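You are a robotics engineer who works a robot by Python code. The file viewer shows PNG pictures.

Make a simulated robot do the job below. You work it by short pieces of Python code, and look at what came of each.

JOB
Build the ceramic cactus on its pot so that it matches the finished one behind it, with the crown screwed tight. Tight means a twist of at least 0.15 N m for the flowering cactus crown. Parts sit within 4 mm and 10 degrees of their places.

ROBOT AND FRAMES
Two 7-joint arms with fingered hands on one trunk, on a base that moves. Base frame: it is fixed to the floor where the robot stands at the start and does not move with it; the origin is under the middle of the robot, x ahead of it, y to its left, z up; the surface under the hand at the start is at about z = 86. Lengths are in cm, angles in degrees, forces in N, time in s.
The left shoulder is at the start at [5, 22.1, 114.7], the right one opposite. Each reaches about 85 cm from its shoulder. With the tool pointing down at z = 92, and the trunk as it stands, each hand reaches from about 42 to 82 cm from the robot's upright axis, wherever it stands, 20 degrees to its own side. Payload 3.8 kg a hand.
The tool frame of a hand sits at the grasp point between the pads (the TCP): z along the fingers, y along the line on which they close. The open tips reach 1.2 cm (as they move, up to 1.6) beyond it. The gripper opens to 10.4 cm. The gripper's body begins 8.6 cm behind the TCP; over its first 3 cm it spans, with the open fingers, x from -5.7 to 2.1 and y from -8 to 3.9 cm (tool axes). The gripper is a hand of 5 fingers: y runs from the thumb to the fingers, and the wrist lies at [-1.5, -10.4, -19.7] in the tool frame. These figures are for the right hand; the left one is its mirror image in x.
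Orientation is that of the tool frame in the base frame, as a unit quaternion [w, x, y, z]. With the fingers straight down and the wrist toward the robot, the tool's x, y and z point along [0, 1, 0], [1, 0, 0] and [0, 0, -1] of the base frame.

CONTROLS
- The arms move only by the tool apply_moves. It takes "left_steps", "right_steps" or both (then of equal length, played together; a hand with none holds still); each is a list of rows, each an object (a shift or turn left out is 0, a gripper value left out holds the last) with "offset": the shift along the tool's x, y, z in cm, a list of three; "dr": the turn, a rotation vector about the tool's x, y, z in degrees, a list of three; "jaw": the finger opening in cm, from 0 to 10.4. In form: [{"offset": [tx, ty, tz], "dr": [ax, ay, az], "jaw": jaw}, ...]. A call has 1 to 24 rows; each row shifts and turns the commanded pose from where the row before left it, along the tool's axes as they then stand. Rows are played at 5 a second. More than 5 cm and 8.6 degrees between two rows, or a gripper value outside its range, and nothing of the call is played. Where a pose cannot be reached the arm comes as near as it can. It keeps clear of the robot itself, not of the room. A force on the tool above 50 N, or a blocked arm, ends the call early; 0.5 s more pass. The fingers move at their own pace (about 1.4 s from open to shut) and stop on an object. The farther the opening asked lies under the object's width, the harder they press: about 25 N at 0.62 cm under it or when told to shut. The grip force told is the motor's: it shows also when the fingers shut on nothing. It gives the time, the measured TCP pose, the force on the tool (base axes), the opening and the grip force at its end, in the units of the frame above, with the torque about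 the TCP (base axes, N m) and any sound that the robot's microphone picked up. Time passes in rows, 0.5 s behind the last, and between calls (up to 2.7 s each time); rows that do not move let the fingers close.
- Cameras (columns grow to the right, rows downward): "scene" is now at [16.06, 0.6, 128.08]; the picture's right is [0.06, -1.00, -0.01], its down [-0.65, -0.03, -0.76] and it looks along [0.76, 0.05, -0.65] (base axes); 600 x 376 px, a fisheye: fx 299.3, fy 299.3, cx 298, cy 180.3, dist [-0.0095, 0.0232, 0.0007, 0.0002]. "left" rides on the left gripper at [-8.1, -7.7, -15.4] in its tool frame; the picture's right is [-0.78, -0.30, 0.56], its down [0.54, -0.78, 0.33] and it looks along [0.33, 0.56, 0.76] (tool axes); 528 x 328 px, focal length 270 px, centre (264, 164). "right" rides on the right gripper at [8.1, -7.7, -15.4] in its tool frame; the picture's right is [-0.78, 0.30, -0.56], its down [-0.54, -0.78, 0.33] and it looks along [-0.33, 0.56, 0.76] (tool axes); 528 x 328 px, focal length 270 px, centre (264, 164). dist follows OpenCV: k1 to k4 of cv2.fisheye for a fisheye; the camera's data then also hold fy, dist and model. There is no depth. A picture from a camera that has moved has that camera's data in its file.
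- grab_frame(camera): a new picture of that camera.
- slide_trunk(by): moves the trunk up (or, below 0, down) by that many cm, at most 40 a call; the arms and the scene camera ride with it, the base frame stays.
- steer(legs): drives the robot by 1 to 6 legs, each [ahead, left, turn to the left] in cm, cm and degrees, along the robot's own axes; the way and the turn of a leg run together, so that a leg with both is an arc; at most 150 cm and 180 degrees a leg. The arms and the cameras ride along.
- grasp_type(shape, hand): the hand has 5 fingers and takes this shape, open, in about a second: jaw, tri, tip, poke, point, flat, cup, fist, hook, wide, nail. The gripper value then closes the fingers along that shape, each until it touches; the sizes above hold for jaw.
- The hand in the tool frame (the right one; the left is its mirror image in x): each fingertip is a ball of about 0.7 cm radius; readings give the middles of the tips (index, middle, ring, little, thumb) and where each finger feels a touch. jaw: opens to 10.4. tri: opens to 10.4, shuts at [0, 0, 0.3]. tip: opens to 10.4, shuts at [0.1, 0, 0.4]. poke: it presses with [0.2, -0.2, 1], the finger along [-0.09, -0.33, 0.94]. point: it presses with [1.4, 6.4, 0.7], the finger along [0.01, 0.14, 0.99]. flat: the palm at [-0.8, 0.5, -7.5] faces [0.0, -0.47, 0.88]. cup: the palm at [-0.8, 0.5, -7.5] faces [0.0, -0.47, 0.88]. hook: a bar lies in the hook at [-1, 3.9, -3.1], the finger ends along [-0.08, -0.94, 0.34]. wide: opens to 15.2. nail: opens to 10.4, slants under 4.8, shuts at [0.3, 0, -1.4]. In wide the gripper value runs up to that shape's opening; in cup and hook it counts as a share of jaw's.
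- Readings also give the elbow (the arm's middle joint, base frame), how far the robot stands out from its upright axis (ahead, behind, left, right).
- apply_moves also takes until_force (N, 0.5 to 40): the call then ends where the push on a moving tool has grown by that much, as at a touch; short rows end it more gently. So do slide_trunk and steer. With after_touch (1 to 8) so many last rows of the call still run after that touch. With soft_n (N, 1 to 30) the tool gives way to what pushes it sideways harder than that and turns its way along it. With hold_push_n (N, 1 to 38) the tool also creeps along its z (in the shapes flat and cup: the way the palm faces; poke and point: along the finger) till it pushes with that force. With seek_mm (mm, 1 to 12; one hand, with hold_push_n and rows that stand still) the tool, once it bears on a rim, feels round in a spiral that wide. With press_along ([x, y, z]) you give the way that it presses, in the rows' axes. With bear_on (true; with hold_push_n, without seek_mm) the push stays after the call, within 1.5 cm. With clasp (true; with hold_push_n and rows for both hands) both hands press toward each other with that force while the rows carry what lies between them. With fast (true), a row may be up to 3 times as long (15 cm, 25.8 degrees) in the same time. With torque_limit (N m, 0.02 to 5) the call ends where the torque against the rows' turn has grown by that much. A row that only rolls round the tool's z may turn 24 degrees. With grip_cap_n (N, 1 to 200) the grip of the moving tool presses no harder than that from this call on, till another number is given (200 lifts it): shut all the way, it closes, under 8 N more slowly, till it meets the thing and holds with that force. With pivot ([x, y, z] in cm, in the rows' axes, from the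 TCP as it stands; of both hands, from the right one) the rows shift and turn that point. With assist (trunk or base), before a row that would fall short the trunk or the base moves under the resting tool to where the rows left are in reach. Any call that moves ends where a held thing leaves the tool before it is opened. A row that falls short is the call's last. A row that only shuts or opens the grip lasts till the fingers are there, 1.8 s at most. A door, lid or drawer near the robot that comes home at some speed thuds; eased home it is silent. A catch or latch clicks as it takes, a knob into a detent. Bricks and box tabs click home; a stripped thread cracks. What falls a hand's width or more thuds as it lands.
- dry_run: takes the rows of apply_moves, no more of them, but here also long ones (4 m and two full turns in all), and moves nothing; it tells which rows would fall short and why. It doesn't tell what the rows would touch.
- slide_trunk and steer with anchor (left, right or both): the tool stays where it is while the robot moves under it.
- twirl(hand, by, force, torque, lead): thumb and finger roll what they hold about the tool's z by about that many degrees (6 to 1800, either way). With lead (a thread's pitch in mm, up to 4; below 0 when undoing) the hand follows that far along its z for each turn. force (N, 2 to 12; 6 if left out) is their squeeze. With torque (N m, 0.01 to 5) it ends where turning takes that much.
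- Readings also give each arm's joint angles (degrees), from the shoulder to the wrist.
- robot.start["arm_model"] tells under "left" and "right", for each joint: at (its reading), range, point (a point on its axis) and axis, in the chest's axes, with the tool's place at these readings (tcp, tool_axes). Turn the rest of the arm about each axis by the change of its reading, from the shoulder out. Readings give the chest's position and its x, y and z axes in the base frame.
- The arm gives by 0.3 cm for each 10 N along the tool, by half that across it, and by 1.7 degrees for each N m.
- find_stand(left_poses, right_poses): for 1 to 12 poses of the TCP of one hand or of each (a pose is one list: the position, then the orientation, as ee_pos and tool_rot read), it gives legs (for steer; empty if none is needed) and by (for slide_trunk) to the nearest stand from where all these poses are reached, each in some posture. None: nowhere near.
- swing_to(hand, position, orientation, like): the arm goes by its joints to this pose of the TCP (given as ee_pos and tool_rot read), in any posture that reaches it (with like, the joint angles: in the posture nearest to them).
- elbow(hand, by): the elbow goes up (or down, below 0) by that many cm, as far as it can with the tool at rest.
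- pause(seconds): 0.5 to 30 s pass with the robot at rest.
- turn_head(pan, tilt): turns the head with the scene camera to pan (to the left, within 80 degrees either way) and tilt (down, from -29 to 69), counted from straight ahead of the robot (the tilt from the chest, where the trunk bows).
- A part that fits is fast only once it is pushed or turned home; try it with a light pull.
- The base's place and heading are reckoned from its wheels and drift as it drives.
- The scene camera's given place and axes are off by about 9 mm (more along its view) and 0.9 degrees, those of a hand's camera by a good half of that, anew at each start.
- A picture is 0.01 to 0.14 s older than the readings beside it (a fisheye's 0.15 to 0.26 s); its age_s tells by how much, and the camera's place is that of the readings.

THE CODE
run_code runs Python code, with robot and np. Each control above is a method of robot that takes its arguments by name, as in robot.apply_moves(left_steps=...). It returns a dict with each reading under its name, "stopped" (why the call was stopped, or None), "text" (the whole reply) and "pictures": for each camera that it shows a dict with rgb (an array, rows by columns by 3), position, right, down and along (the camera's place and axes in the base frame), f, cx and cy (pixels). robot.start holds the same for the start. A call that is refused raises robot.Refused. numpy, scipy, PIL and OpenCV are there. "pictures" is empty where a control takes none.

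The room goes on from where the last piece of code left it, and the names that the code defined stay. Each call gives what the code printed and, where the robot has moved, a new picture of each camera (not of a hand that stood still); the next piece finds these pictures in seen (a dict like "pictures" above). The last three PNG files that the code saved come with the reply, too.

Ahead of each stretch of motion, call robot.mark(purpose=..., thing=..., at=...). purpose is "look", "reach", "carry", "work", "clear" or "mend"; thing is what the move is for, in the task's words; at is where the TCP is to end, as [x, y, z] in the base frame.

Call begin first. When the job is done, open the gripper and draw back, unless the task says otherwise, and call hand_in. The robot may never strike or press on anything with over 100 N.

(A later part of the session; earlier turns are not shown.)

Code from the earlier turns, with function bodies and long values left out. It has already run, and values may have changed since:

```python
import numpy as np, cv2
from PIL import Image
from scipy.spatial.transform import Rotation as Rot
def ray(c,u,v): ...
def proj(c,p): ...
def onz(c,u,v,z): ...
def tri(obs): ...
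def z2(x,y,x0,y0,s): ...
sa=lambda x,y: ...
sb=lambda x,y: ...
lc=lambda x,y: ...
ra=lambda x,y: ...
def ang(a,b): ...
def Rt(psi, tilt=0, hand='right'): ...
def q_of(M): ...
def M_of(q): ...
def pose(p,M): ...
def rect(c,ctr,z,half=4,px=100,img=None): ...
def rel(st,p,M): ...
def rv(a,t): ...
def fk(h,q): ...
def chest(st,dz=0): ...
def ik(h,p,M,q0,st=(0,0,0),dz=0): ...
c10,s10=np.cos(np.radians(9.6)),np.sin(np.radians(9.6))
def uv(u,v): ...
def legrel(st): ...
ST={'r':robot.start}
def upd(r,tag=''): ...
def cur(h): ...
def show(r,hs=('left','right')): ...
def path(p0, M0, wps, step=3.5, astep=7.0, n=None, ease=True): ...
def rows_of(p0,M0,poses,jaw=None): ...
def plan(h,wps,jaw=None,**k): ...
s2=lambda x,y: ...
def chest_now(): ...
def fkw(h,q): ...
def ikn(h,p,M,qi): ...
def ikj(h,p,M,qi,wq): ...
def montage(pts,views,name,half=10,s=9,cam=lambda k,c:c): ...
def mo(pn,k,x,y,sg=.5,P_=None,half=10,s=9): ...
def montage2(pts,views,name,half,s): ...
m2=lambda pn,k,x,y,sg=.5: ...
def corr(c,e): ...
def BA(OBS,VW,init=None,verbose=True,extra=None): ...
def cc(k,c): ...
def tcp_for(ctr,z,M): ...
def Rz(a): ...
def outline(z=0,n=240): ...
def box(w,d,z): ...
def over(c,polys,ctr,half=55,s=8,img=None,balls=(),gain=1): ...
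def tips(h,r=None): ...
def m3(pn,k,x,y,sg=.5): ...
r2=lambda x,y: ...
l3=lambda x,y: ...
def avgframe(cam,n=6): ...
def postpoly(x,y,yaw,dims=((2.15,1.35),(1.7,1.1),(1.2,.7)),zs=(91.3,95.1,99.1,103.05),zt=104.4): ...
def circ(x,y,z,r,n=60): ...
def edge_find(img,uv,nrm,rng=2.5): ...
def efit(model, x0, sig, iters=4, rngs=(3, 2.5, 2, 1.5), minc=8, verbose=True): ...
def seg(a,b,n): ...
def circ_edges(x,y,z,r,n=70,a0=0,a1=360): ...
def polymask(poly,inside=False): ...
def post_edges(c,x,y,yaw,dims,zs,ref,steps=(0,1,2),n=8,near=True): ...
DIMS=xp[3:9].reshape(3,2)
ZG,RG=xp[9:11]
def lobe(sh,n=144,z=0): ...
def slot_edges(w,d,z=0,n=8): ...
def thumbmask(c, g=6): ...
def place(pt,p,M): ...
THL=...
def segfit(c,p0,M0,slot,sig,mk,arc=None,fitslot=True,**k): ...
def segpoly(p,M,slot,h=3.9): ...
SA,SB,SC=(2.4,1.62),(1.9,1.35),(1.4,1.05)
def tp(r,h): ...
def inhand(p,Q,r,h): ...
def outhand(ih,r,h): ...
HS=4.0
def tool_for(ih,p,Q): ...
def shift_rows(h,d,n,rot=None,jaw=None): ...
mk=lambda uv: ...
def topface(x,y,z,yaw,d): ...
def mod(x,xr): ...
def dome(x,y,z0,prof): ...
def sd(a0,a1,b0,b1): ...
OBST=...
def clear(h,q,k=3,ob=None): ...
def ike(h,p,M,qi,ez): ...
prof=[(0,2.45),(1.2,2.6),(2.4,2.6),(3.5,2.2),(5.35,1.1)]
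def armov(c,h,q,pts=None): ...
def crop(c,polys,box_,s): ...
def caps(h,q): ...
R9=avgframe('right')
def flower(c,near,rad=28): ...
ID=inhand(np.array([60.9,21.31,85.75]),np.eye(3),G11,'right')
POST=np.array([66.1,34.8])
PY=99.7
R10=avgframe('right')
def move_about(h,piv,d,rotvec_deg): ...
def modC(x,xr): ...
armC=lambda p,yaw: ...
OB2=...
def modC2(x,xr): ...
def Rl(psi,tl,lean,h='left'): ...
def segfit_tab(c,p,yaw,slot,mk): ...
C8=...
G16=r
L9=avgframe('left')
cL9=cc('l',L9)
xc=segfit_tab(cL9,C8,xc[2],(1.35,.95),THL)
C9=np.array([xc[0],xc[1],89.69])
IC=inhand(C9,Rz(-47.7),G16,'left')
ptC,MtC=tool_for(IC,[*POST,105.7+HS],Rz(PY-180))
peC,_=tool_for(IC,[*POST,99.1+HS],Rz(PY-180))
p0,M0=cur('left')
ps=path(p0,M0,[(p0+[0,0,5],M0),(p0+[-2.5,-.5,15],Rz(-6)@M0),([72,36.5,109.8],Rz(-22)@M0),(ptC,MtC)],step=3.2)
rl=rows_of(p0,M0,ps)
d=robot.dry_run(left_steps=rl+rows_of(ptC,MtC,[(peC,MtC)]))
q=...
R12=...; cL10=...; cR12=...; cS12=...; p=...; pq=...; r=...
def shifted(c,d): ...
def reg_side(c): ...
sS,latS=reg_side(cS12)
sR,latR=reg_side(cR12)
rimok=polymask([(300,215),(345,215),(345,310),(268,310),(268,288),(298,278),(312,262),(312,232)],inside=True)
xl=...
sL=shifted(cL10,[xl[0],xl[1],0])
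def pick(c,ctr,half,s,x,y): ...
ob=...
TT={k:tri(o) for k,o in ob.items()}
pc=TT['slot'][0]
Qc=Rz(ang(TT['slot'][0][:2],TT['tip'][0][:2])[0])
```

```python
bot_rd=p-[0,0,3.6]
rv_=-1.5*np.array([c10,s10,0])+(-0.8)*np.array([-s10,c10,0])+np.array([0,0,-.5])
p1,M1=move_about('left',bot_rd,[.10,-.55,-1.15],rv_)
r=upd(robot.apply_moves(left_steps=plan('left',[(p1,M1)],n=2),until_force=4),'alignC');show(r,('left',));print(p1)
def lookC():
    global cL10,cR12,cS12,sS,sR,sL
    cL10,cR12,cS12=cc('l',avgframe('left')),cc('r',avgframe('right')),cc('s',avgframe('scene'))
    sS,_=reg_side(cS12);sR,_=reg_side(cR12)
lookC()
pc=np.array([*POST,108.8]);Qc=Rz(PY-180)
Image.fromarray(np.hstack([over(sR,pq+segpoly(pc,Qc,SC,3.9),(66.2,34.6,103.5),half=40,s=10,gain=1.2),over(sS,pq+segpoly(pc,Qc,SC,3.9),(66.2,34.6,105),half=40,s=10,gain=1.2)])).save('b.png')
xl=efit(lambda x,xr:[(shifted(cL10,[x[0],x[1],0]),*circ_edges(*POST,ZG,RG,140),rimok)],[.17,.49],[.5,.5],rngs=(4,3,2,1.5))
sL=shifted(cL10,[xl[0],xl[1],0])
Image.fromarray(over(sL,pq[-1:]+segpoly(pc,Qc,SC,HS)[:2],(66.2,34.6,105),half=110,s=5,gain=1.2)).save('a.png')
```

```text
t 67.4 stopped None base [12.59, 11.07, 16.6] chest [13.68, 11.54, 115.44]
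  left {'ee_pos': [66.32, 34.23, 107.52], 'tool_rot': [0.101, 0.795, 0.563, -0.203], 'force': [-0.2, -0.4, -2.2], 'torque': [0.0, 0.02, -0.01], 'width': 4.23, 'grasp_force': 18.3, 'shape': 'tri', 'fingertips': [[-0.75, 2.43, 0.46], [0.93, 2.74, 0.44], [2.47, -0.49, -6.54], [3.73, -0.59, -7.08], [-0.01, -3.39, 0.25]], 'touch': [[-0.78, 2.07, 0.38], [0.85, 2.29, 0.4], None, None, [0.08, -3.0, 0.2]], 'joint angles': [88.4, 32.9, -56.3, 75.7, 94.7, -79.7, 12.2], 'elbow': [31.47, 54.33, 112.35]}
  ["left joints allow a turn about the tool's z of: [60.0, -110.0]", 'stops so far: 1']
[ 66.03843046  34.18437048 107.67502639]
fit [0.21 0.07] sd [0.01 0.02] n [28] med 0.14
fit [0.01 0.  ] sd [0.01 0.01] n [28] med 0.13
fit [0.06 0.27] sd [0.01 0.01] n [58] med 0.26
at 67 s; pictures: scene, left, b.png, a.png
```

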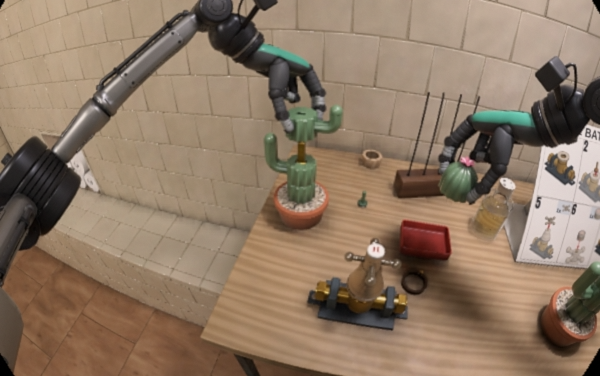

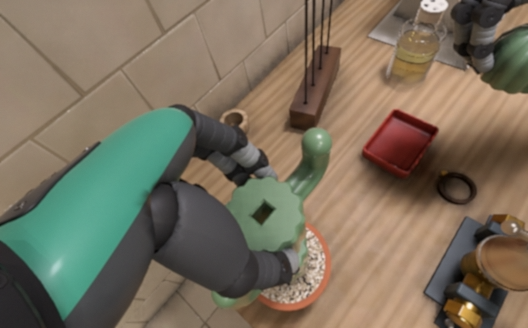

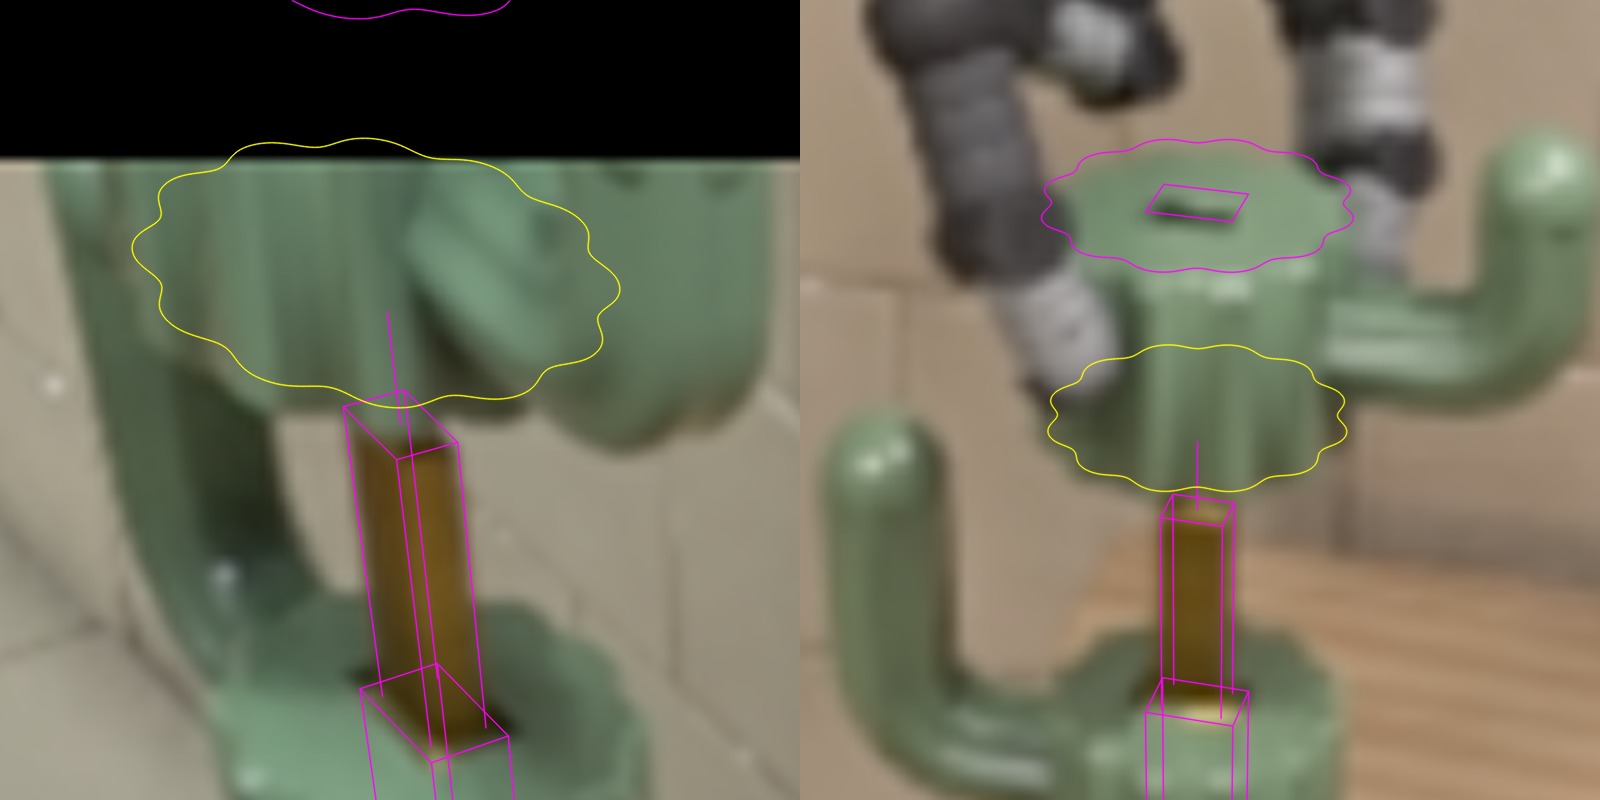

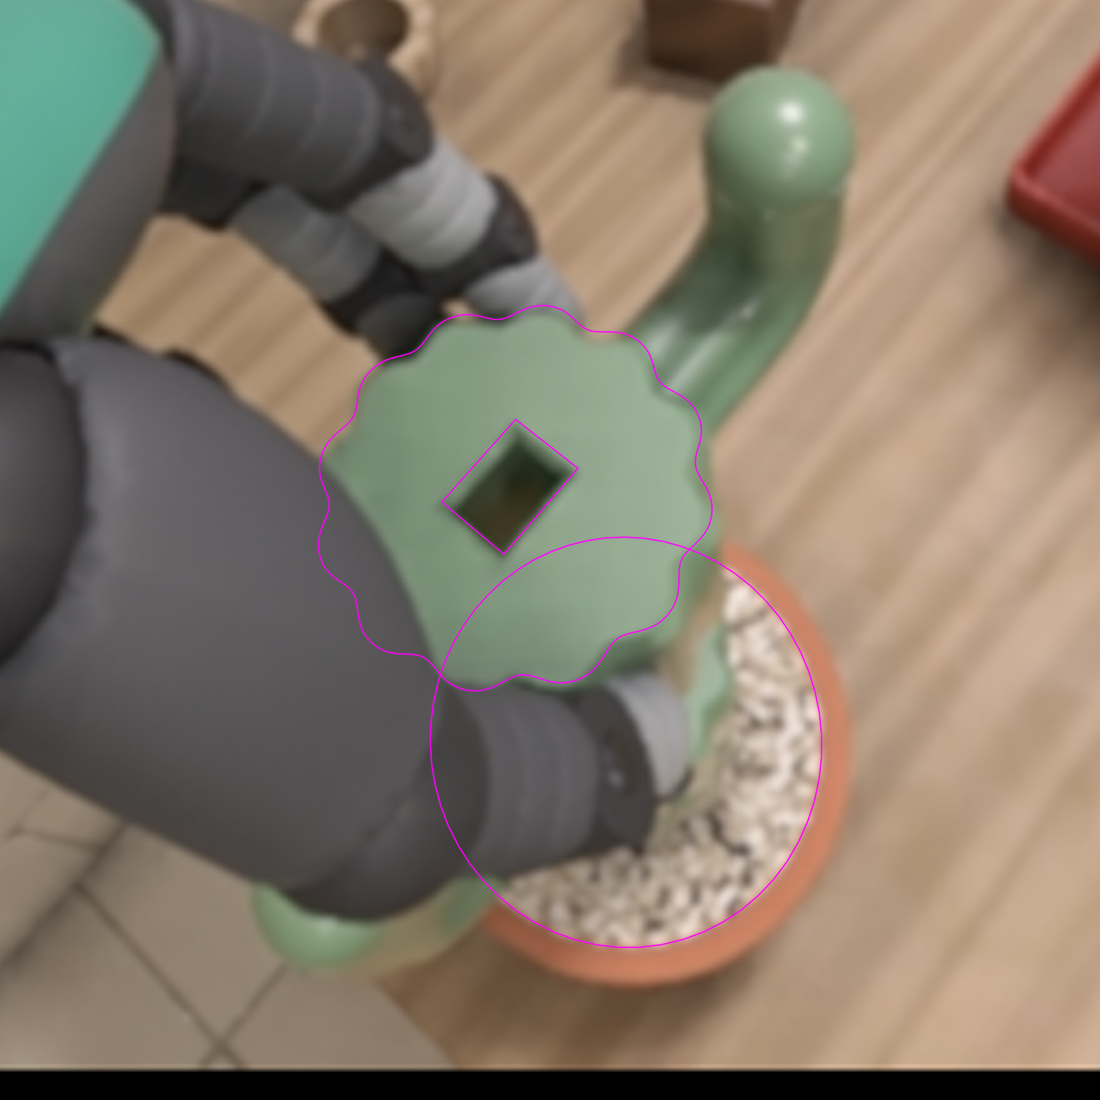

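```python
r=upd(robot.apply_moves(left_steps=shift_rows('left',[0,0,-6.0],12),until_force=6),'lowerC');show(r,('left',))
cL11,cR13=cc('l',avgframe('left')),cc('r',avgframe('right'))
Image.fromarray(np.hstack([over(cR13,[],(66.2,34.6,99.5),half=55,s=7,gain=1.2),over(cL11,[],(66.2,34.6,103),half=77,s=5,gain=1.2)])).save('a.png')
```

```text
t 70.5 stopped stopped in row 12 (left hand): the force on the tool changed by as much as was asked; the commanded pose now lies on the row's line, as far along as the tool got base [12.6, 11.08, 16.6] chest [13.59, 11.56, 115.78]
  left {'ee_pos': [66.25, 34.2, 102.16], 'tool_rot': [0.101, 0.795, 0.563, -0.203], 'force': [0.0, -0.9, 0.4], 'torque': [0.02, -0.03, -0.01], 'width': 4.22, 'grasp_force': 17.9, 'shape': 'tri', 'fingertips': [[-0.89, 2.41, 0.48], [0.76, 2.59, 0.32], [2.51, -0.41, -6.4], [3.73, -0.59, -7.08], [-0.06, -3.46, 0.24]], 'touch': [[-0.83, 1.98, 0.36], [0.74, 2.25, 0.41], None, None, [-0.05, -2.99, 0.2]], 'joint angles': [82.2, 34.3, -57.5, 78.0, 93.0, -74.6, 10.2], 'elbow': [30.58, 54.96, 110.08]}
  ["left joints allow a turn about the tool's z of: [60.0, -120.0]", 'stops so far: 1', "stopped in row 12 (left hand): the force on the tool changed by as much as was asked; the commanded pose now lies on the row's line, as far along as the tool got"]
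at 71 s; pictures: scene, left, a.png
```

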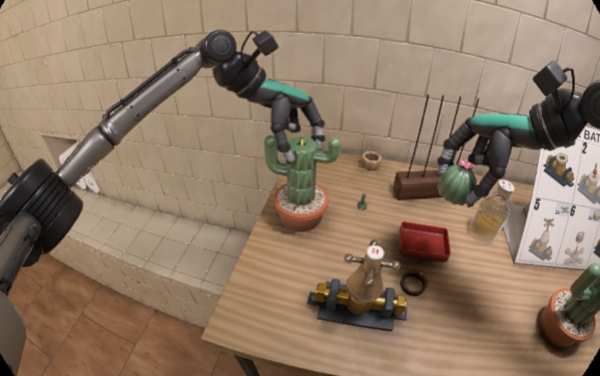

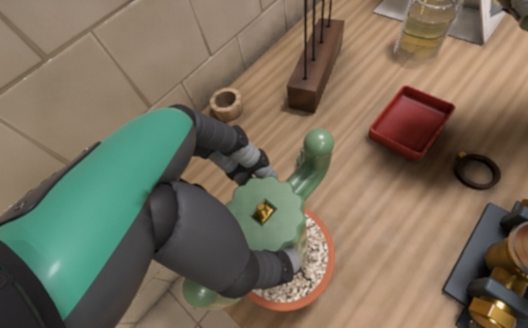

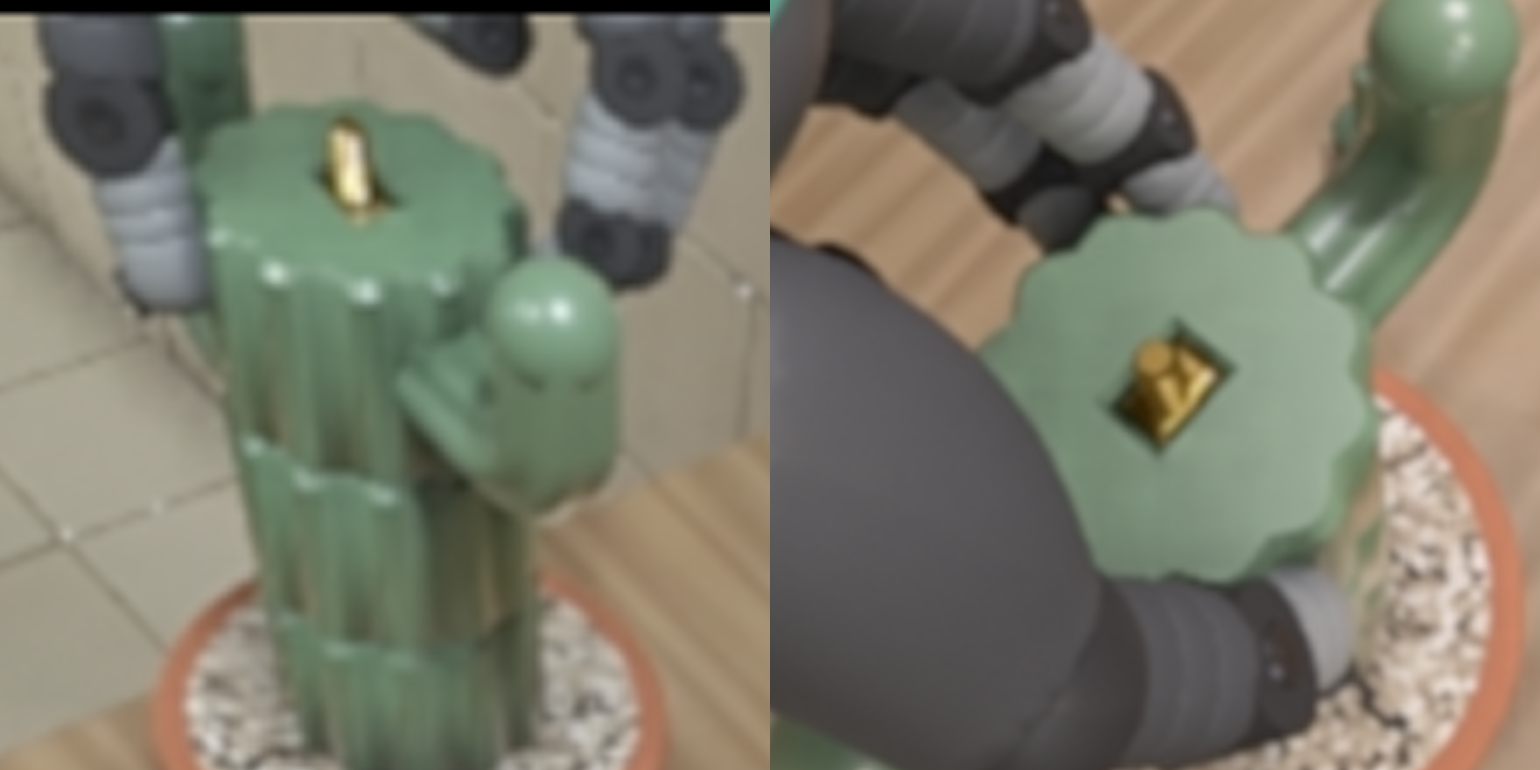

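```python
G18=ST['r']
OB3=dict(OBST);OB3.update({'long':((65.15,40.3,97),(65.15,40.3,102.9),1.05),'short':((67.05,29.35,101),(67.05,29.35,104.4),1.05)})
def crown_tool(z,psi):
    # tool pose that puts the crown's base centre on the post axis at height z
    Q=Rz(psi-46);return tool_for(ID,[*POST,z],Q)
qr=np.array(G18['right_joint angles'])
for tl in (22,0):
    q=qr
    for ps_ in (45,55,62,70,40,20,0,-20,-35,-50):
        M=Rt(ps_,tl);q,e=ike('right',np.array([*POST,105.5]),M,q,116);print(tl,ps_,q.round(),round(e,2),fkw('right',q)[2][3].round(),clear('right',q,2,OBST))
pD,MDt=crown_tool(105.5,56)
p0,M0=cur('right')
psD=path(p0,M0,[([64.3,21,109.6],Rz(8)@M0),(pD+[-.3,-3,2.1],MDt),(pD,MDt)],step=3.2)
rr=rows_of(p0,M0,psD)
pe_,Me_=crown_tool(104,-30)
print(len(rr),robot.dry_run(right_steps=rr+rows_of(pD,MDt,[crown_tool(104,56),crown_tool(104,10),(pe_,Me_)]))['text'])
```

```text
22 45 [  98.   23.  -77.   80.  -94.   61. -144.] 0.0 [ 53.  -9. 116.] [(7.5, 'elbow', 'mlong'), (7.6, 'elbow', 'model')]
22 55 [  98.   21.  -76.   73.  -84.   62. -160.] 0.0 [ 53.  -8. 116.] [(8.1, 'elbow', 'mlong'), (8.5, 'elbow', 'model')]
22 62 [  98.   18.  -76.   68.  -79.   64. -171.] 0.0 [ 53.  -6. 116.] [(8.9, 'elbow', 'mlong'), (9.5, 'elbow', 'model')]
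22 70 [  92.   17.  -65.   70.  -87.   71. -172.] 2.82 [ 53.  -6. 113.] [(7.8, 'elbow', 'mlong'), (9.4, 'elbow', 'model')]
22 40 [  98.   23.  -77.   82.  -99.   61. -136.] 0.0 [ 53.  -9. 116.] [(7.4, 'elbow', 'mlong'), (7.4, 'elbow', 'model')]
22 20 [  98.   22.  -77.   90. -116.   69. -107.] 0.0 [ 53.  -9. 116.] [(7.6, 'elbow', 'mlong'), (7.7, 'elbow', 'model')]
22 0 [  98.   17.  -77.   91. -127.   83.  -84.] 0.0 [ 53.  -6. 116.] [(9.1, 'elbow', 'mlong'), (9.9, 'elbow', 'model')]
22 -20 [  98.   10.  -77.   86. -133.   98.  -67.] 0.0 [ 52.  -2. 116.] [(12.0, 'elbow', 'mlong'), (13.5, 'elbow', 'model')]
22 -35 [  98.    2.  -77.   79. -136.  107.  -56.] 0.0 [ 51.   1. 116.] [(14.4, 'elbow', 'tapy'), (14.9, 'elbow', 'tap')]
22 -50 [  99.   -5.  -77.   68. -137.  115.  -47.] 0.02 [ 50.   5. 116.] [(12.7, 'elbow', 'tap'), (12.7, 'elbow', 'tapy')]
0 45 [  98.   14.  -73.   81. -115.   77. -143.] 0.0 [ 53.  -4. 116.] [(10.2, 'elbow', 'mlong'), (11.4, 'elbow', 'model')]
0 55 [  98.   16.  -73.   79. -109.   73. -155.] 0.0 [ 53.  -5. 116.] [(9.8, 'elbow', 'mlong'), (10.8, 'elbow', 'model')]
0 62 [  97.   16.  -73.   77. -104.   71. -164.] 0.0 [ 53.  -5. 116.] [(9.7, 'elbow', 'mlong'), (10.7, 'elbow', 'model')]
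0 70 [ 100.   17.  -77.   77.  -96.   67. -172.] 0.77 [ 53.  -6. 117.] [(10.1, 'elbow', 'mlong'), (10.6, 'elbow', 'model')]
0 40 [  98.   13.  -73.   81. -118.   79. -138.] 0.0 [ 53.  -4. 116.] [(10.6, 'elbow', 'mlong'), (11.8, 'elbow', 'model')]
0 20 [  98.    8.  -73.   79. -127.   90. -118.] 0.0 [ 52.  -1. 116.] [(12.6, 'elbow', 'mlong'), (14.2, 'elbow', 'model')]
0 0 [  97.    1.  -72.   73. -134.  102. -103.] 0.0 [ 51.   2. 116.] [(14.0, 'elbow', 'tapy'), (14.5, 'elbow', 'tap')]
0 -20 [  97.   -8.  -70.   61. -140.  112.  -90.] 0.0 [ 49.   6. 116.] [(11.9, 'elbow', 'tap'), (12.0, 'elbow', 'tapy')]
0 -35 [ 101.  -14.  -72.   47. -137.  115.  -80.] 0.09 [ 47.   9. 118.] [(12.1, 'elbow', 'tap'), (12.7, 'elbow', 'tapy')]
0 -50 [ 106.  -23.  -80.   29. -127.  115.  -72.] 0.32 [ 44.  12. 120.] [(13.5, 'elbow', 'tap'), (14.3, 'elbow', 'tapx')]
10 every row is in reach
right fingertips at the last pose, as now bent (base frame): [[68.6, 34.0, 105.9], [67.8, 32.7, 105.3], [63.1, 30.6, 111.2], [62.5, 29.5, 111.2], [63.0, 36.4, 105.7]]
at 71 s; pictures: scene
```

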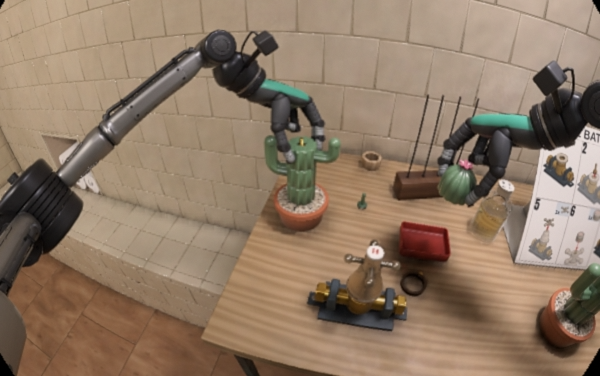

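```python
robot.mark(purpose='clear',thing='short-arm segment',at=[58,52,107])
r=upd(robot.apply_moves(left_steps=[{'jaw':7.4}]),'openC');show(r,('left',))
pL,ML=cur('left');p0,M0=cur('right');n=12
MLw=Rt(-28,15,'left')
rl=plan('left',[(pL+[0,.3,5.5],ML),(pL+[-2,5,7],ML),([58,52,106],MLw)],n=n)
psD=path(p0,M0,[([64.3,20,109.8],Rz(8)@M0),(pD+[-.3,-3,2.1],MDt),(pD,MDt)],n=n)
rr=rows_of(p0,M0,psD)
d=robot.dry_run(left_steps=rl,right_steps=rr);print(d['text'])
if 'every row is in reach' in d['text']:
    robot.mark(purpose='carry',thing='flowering cactus crown onto the threaded tip',at=[float(x) for x in pD-[0,0,1.3]])
    r=upd(robot.apply_moves(left_steps=rl,right_steps=rr),'overD');show(r)
    G19=r
    cL12,cR14,cS14=cc('l',avgframe('left')),cc('r',avgframe('right')),cc('s',avgframe('scene'))
    pd,Qd=outhand(ID,r,'right');print(pd,flower(cR14,(267,193)))
    Image.fromarray(np.hstack([over(cL12,[],(*POST,105),half=50,s=8,gain=1.2),over(cS14,[],(*POST,105),half=40,s=10,gain=1.2)])).save('a.png')
    pl=segpoly(np.array([*POST,103.15]),Rz(PY),SC,3.9)+[(x@Qd.T+pd,(0,255,255)) for x in dome(0,0,0,prof)]+[np.array([[*POST,103],[*POST,104.4]])]
    Image.fromarray(np.hstack([over(cL12,pl,(*POST,105),half=50,s=8,gain=1.2),over(cS14,pl,(*POST,105),half=40,s=10,gain=1.2)])).save('b.png')
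```

```text
t 72.2 stopped None base [12.59, 11.07, 16.6] chest [13.6, 11.56, 115.78]
  left {'ee_pos': [66.3, 34.2, 102.11], 'tool_rot': [0.101, 0.795, 0.563, -0.203], 'force': [0.0, 0.1, 0.4], 'mean force': [0.05, -0.02, 0.23], 'torque': [0.02, 0.01, 0.02], 'width': 7.26, 'grasp_force': 0.2, 'shape': 'tri', 'fingertips': [[-0.86, 4.36, 0.3], [0.79, 4.32, 0.36], [2.47, -0.73, -5.57], [3.77, -0.8, -6.19], [-0.04, -4.47, 0.33]], 'joint angles': [82.1, 34.5, -57.5, 78.1, 93.0, -74.6, 10.1], 'elbow': [30.58, 54.96, 110.08]}
  ["left joints allow a turn about the tool's z of: [60.0, -120.0]", 'stops so far: 1']
every row is in reach
left fingertips at the last pose, as now bent (base frame): [[61.3, 49.1, 106.0], [62.1, 50.5, 105.4], [59.1, 55.7, 110.8], [59.6, 56.9, 111.1], [53.9, 54.0, 105.7]]
right fingertips at the last pose, as now bent (base frame): [[67.0, 37.4, 107.4], [68.3, 36.5, 106.8], [70.0, 31.6, 112.7], [71.0, 30.9, 112.7], [64.2, 31.9, 107.2]]
t 75.1 stopped None base [12.59, 11.07, 16.6] chest [13.61, 11.58, 115.76]
  left {'ee_pos': [57.89, 51.93, 106.0], 'tool_rot': [0.067, 0.85, 0.51, -0.114], 'force': [0.8, 0.7, 0.3], 'torque': [-0.02, 0.0, 0.02], 'width': 7.26, 'grasp_force': 0.0, 'shape': 'tri', 'fingertips': [[-0.86, 4.36, 0.3], [0.79, 4.32, 0.36], [2.47, -0.73, -5.57], [3.77, -0.8, -6.19], [-0.04, -4.47, 0.33]], 'joint angles': [80.7, 56.0, -48.8, 81.6, 102.3, -85.0, -15.8], 'elbow': [21.37, 60.93, 111.73]}
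  right {'ee_pos': [66.31, 34.71, 107.56], 'tool_rot': [-0.182, 0.285, 0.94, 0.054], 'force': [0.3, 0.0, -1.3], 'torque': [0.01, -0.01, 0.02], 'width': 4.15, 'grasp_force': 18.2, 'shape': 'tri', 'fingertips': [[0.79, 2.61, 0.41], [-0.91, 2.58, 0.42], [-2.58, -0.47, -6.58], [-3.76, -0.56, -7.14], [0.04, -3.46, 0.3]], 'touch': [[0.7, 2.09, 0.36], [-0.83, 2.22, 0.31], None, None, [0.06, -3.13, 0.34]], 'joint angles': [111.2, 20.3, -93.3, 70.4, -65.8, 55.2, -165.4], 'elbow': [52.2, -7.61, 121.63]}
  ["left joints allow a turn about the tool's z of: [60.0, -160.0]", "right joints allow a turn about the tool's z of: [90.0, 0.0]", 'stops so far: 1']
[ 66.02643683  34.79775437 105.46021642] (array([272.15590958, 194.98247784]), np.float64(762.5108248069822))
at 75 s; pictures: scene, right, left, a.png, b.png
```

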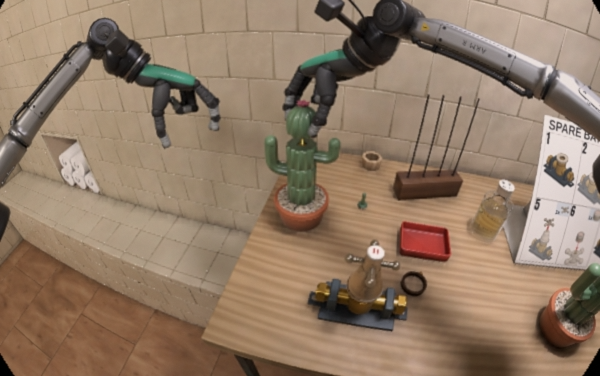

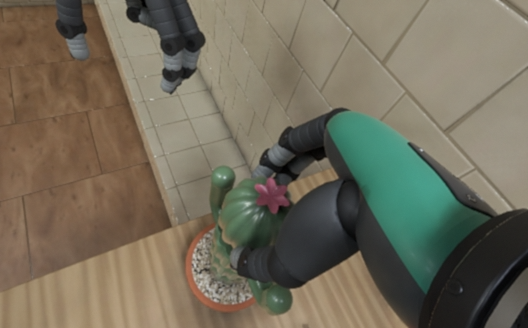

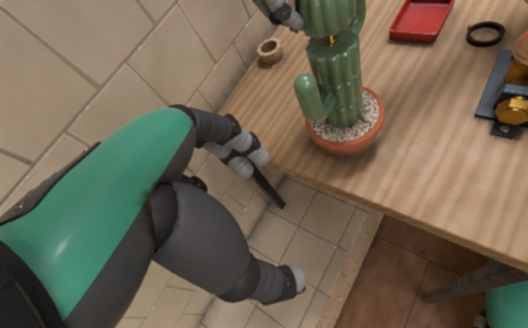

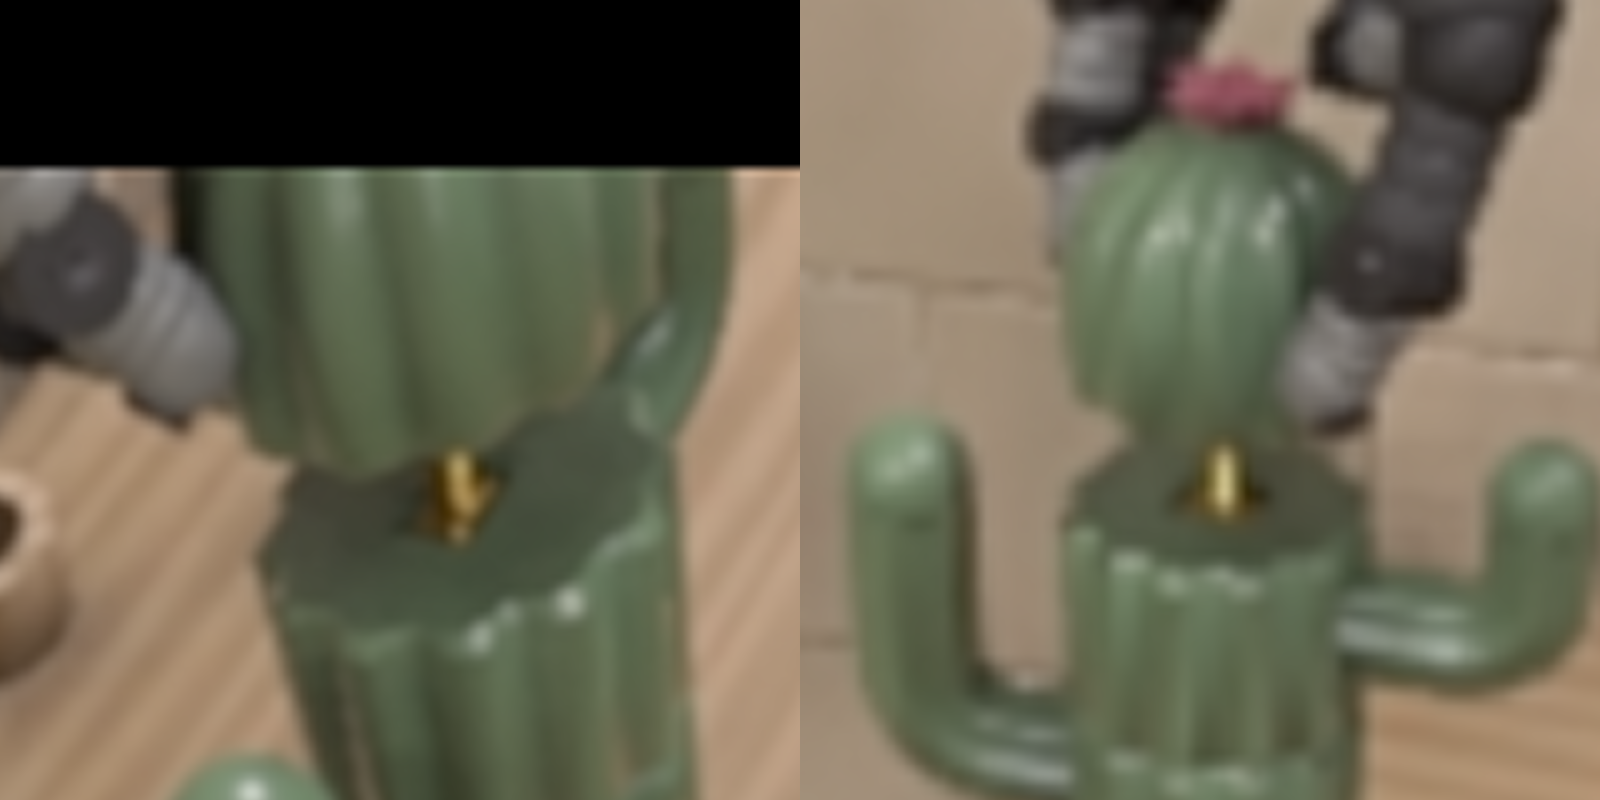

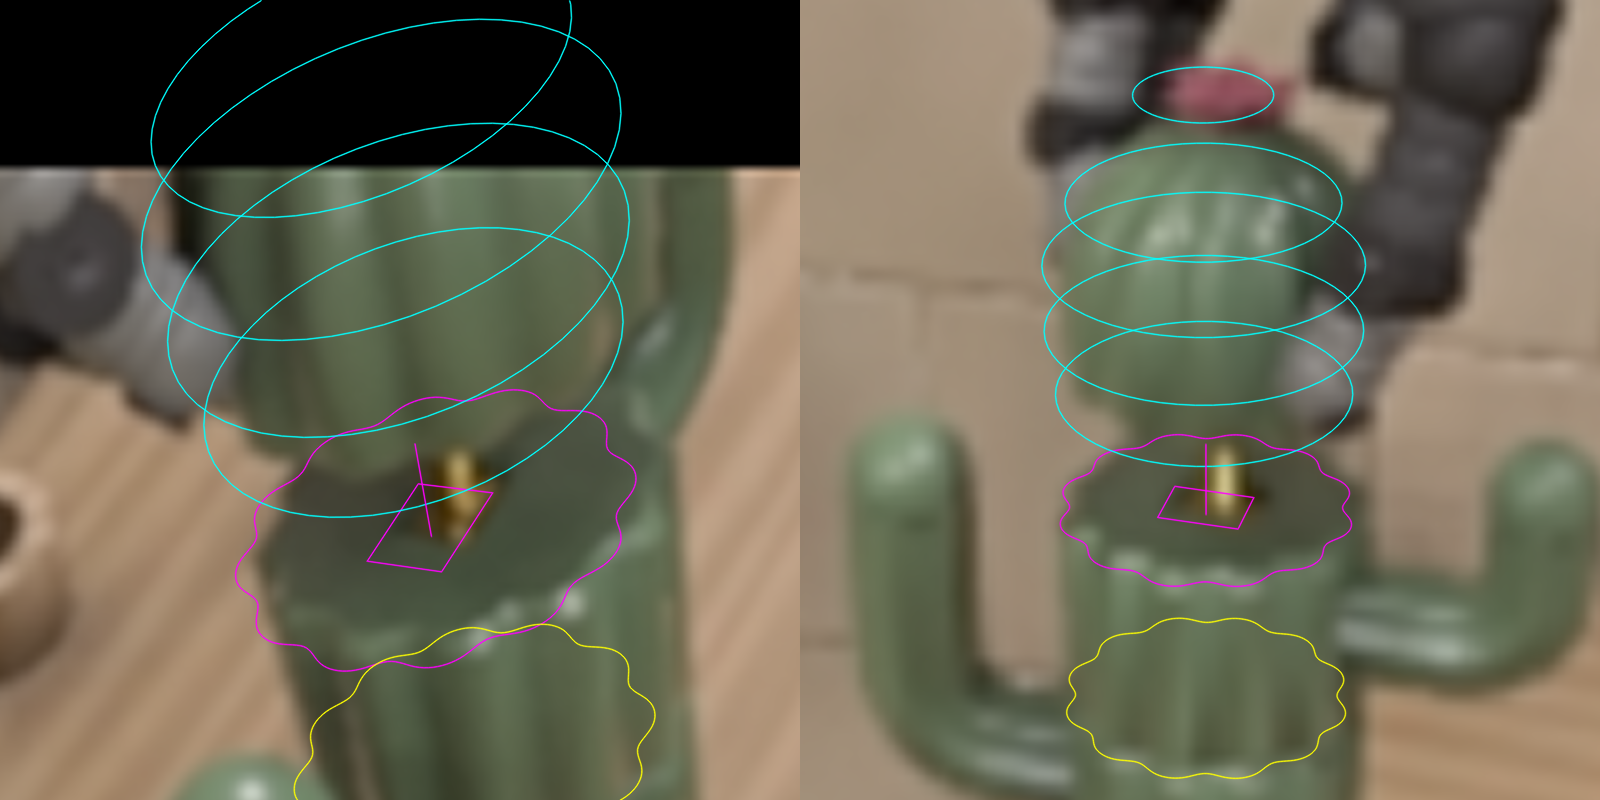

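```python
def cr(c,box_=(205,160,305,262),s=5,g=1.4):
    t=cv2.resize(c['rgb'][box_[1]:box_[3],box_[0]:box_[2]].astype(np.float32),None,fx=s,fy=s,interpolation=cv2.INTER_CUBIC)
    t=(255*np.clip(t/255,0,1)**(1/g)).astype(np.uint8)
    for k in range(0,t.shape[0],50): t[k,::4]=(255,255,0)
    for k in range(0,t.shape[1],50): t[::4,k]=(255,255,0)
    return t
Image.fromarray(np.hstack([cr(R9),cr(R12),cr(cR14)])).save('a.png')
for c in (R9,R10,R12,cR13,cR14): print(flower(c,(269,193)))
```

```text
(array([268.83729214, 191.56646348]), np.float64(866.7694392843314))
(array([269.18647041, 194.36986555]), np.float64(783.4144836921606))
(array([271.01253391, 195.15354988]), np.float64(795.0482253315059))
(array([271.22985939, 195.2784848 ]), np.float64(802.0587898273066))
(array([272.15590958, 194.98247784]), np.float64(762.5108248069822))
at 75 s; pictures: a.png
```

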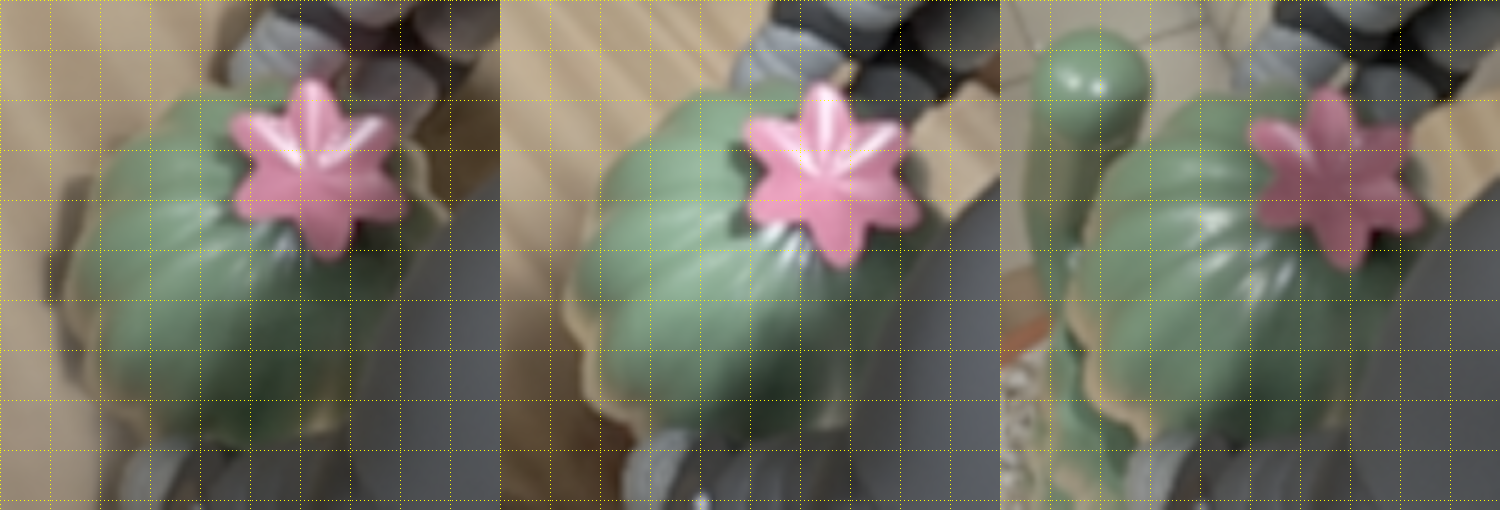

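```python
p1,M1=move_about('right',pd,[0,0,-.6],2.2*np.array([-.56,-.83,0]))
p0,M0=cur('right')
ps=[(p1,M1)]+path(p1,M1,[(p1+[0,0,-1.8],M1)],n=7,ease=False)
r=upd(robot.apply_moves(right_steps=rows_of(p0,M0,ps),until_force=5),'setD');show(r,('right',))
def lookD(name='a.png'):
    global cL12,cR14,cS14
    cL12,cR14,cS14=cc('l',avgframe('left',3)),cc('r',avgframe('right',3)),cc('s',avgframe('scene',3))
    Image.fromarray(np.hstack([over(cL12,[],(*POST,102),half=50,s=8,gain=1.2),over(cS14,[],(*POST,104),half=40,s=10,gain=1.2)])).save(name)
print(outhand(ID,r,'right')[0]);lookD();print(flower(cR14,(269,193)))
```

```text
t 77.3 stopped stopped in row 8 (right hand): the force on the tool changed by as much as was asked; the commanded pose now lies on the row's line, as far along as the tool got base [12.59, 11.07, 16.6] chest [13.56, 11.58, 115.3]
  right {'ee_pos': [66.13, 34.76, 105.64], 'tool_rot': [-0.164, 0.286, 0.943, 0.052], 'force': [-0.4, -0.2, -0.1], 'torque': [0.0, 0.0, 0.01], 'width': 4.14, 'grasp_force': 18.1, 'shape': 'tri', 'fingertips': [[0.79, 2.61, 0.41], [-0.78, 2.57, 0.5], [-2.58, -0.47, -6.58], [-3.76, -0.56, -7.14], [0.12, -3.52, 0.24]], 'touch': [[0.66, 2.11, 0.26], [-0.8, 2.05, 0.42], None, None, [0.0, -3.05, 0.31]], 'joint angles': [112.8, 20.7, -97.3, 72.8, -66.1, 51.7, -164.7], 'elbow': [52.13, -7.78, 121.58]}
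  ["right joints allow a turn about the tool's z of: [100.0, 0.0]", 'stops so far: 1', "stopped in row 8 (right hand): the force on the tool changed by as much as was asked; the commanded pose now lies on the row's line, as far along as the tool got"]
[ 65.91738339  34.81716328 103.53079955]
(array([271.55678287, 194.33379025]), np.float64(755.0993502289676))
at 77 s; pictures: scene, right, a.png
```

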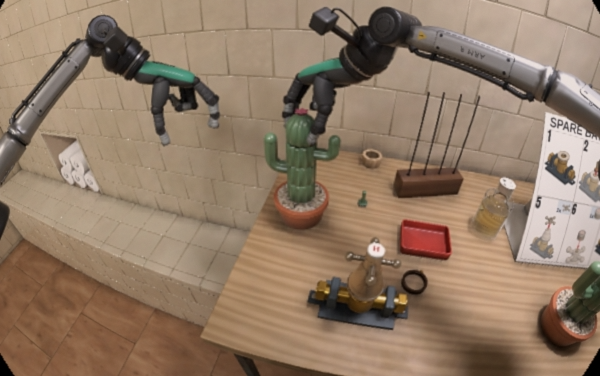

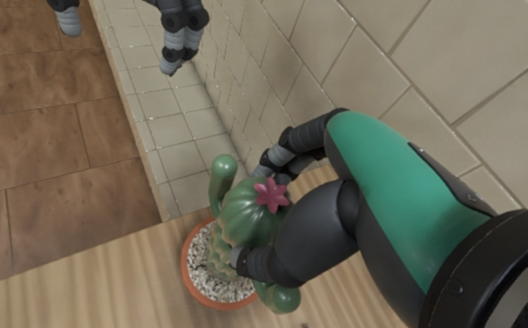

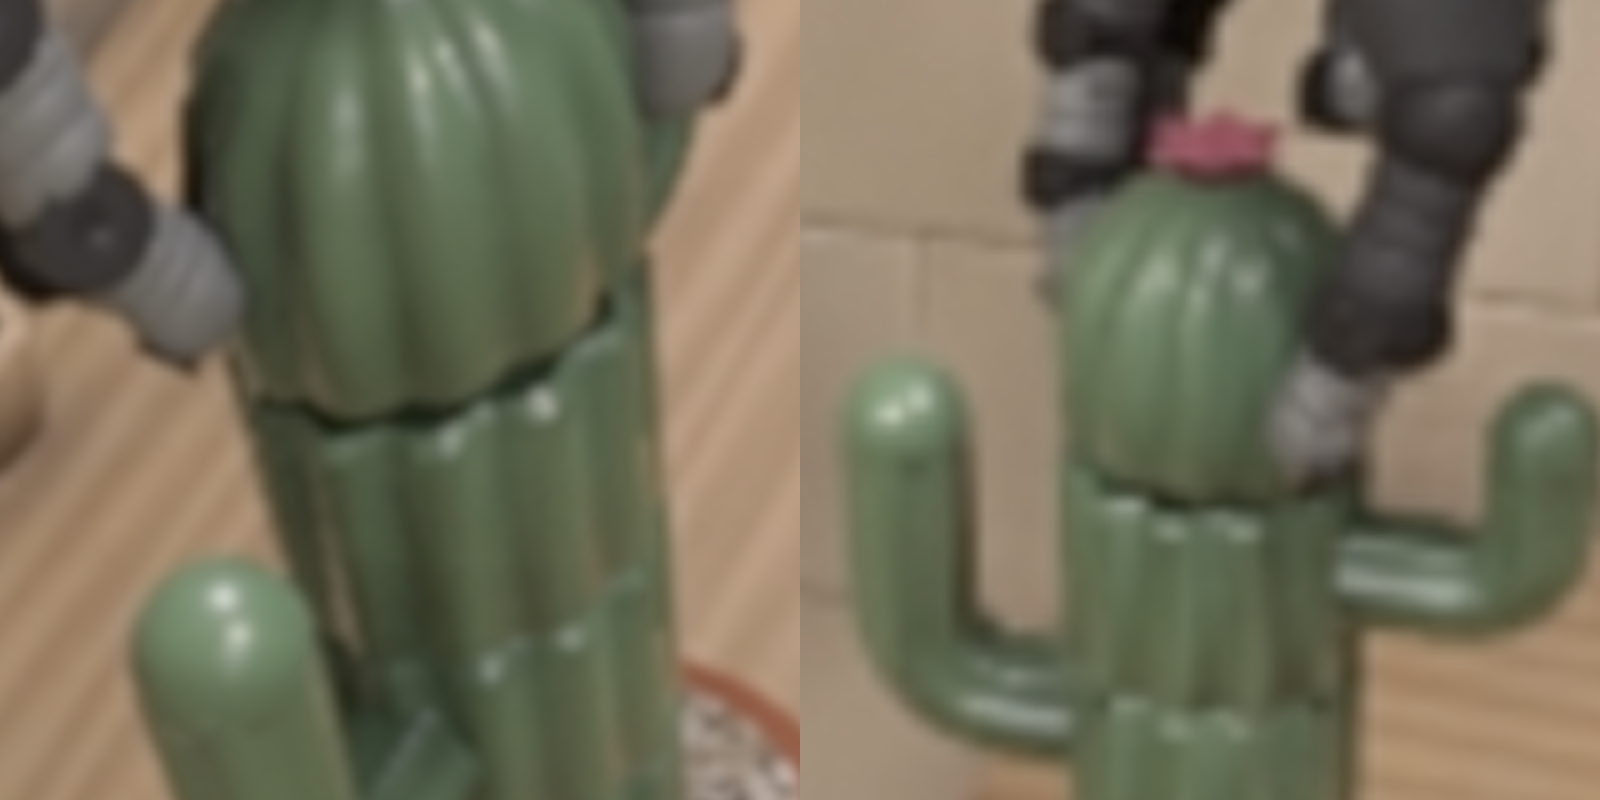

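```python
Lref=cL12;Sref=cS14
def psi_of(h='right'): M=cur(h)[1];return np.degrees(np.arctan2(M[1,1],M[0,1]))
PIV=np.array([0.0,-0.38,0.33])
def turn_rows(deg,n,dz=0,jaw=None,ease=False):
    p0,M0=cur('right');c=p0+M0@PIV
    w=np.ones(n)
    if ease: w[0]=w[-1]=.5
    t=np.cumsum(w)/w.sum()
    ps=[(c+Rz(deg*k)@(p0-c)+[0,0,dz*k],Rz(deg*k)@M0) for k in t]
    return rows_of(p0,M0,ps,jaw)
def down_axis(): return [float(x) for x in cur('right')[1].T@[0,0,-1]]
def track(c0,c1,P_,half=9):
    u,v=proj(c0,P_)[0].round().astype(int)
    a=cv2.cvtColor(c0['rgb'].astype(np.float32),cv2.COLOR_RGB2GRAY);b=cv2.cvtColor(c1['rgb'].astype(np.float32),cv2.COLOR_RGB2GRAY)
    up=lambda im:cv2.resize(im,None,fx=4,fy=4,interpolation=cv2.INTER_CUBIC)
    m=cv2.matchTemplate(up(b[max(v-half-8,0):v+half+8,u-half-8:u+half+8]),up(a[v-half:v+half,u-half:u+half]),cv2.TM_CCOEFF_NORMED)
    _,mx,_,loc=cv2.minMaxLoc(m);return (np.array(loc)/4-[8,min(8,v-half)]).tolist(),round(mx,2)
def report(r):
    show(r,('right',));p_,M_=cur('right');print('psi',round(psi_of(),1),'pivot',(p_+M_@PIV).round(2))
    lookD()
    for n_,P_ in [('long tip',(65.15,40.3,103.3)),('pot left',(62,36.5,91.3)),('pot back',(70,37,91.3)),('ring(ref)',(89.9,26,88.6)),('ring2(ref)',(58.8,9.8,86))]:
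        print(n_,track(Lref,cL12,P_,12),end='; ')
    print()
print(psi_of(),(cur('right')[0]+cur('right')[1]@PIV).round(2))
robot.mark(purpose='work',thing='flowering cactus crown: screw on',at=[float(x) for x in cur('right')[0]])
r=upd(robot.apply_moves(right_steps=turn_rows(-42,6),hold_push_n=5,press_along=down_axis(),torque_limit=0.15,grip_cap_n=14),'turn1a');report(r)
```

```text
56.213598942777644 [ 65.83  34.51 105.33]
t 79.0 stopped None base [12.59, 11.07, 16.6] chest [13.51, 11.61, 115.3]
  right {'ee_pos': [66.31, 34.49, 105.59], 'tool_rot': [-0.133, 0.606, 0.777, 0.108], 'force': [-0.4, 1.9, 3.3], 'torque': [0.04, 0.04, 0.02], 'width': 4.25, 'grasp_force': 14.1, 'shape': 'tri', 'fingertips': [[0.9, 2.61, 0.43], [-0.94, 2.63, 0.56], [-2.58, -0.47, -6.58], [-3.76, -0.56, -7.14], [-0.05, -3.52, 0.32]], 'touch': [[0.76, 2.2, 0.3], [-0.77, 2.18, 0.37], None, None, [0.01, -3.04, 0.27]], 'joint angles': [130.3, 17.3, -115.0, 90.0, -93.4, 49.4, -92.1], 'elbow': [49.33, -7.27, 129.01]}
  ["right joints allow a turn about the tool's z of: [90.0, -50.0]", 'stops so far: 1']
psi 14.0 pivot [ 65.92  34.51 105.28]
long tip ([0.0, -0.25], 0.99); pot left ([-0.25, -0.25], 0.95); pot back ([0.0, -0.25], 0.98); ring(ref) ([0.0, 0.0], 0.85); ring2(ref) ([0.0, -0.25], 0.98);
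at 79 s; pictures: scene, right, a.png
```

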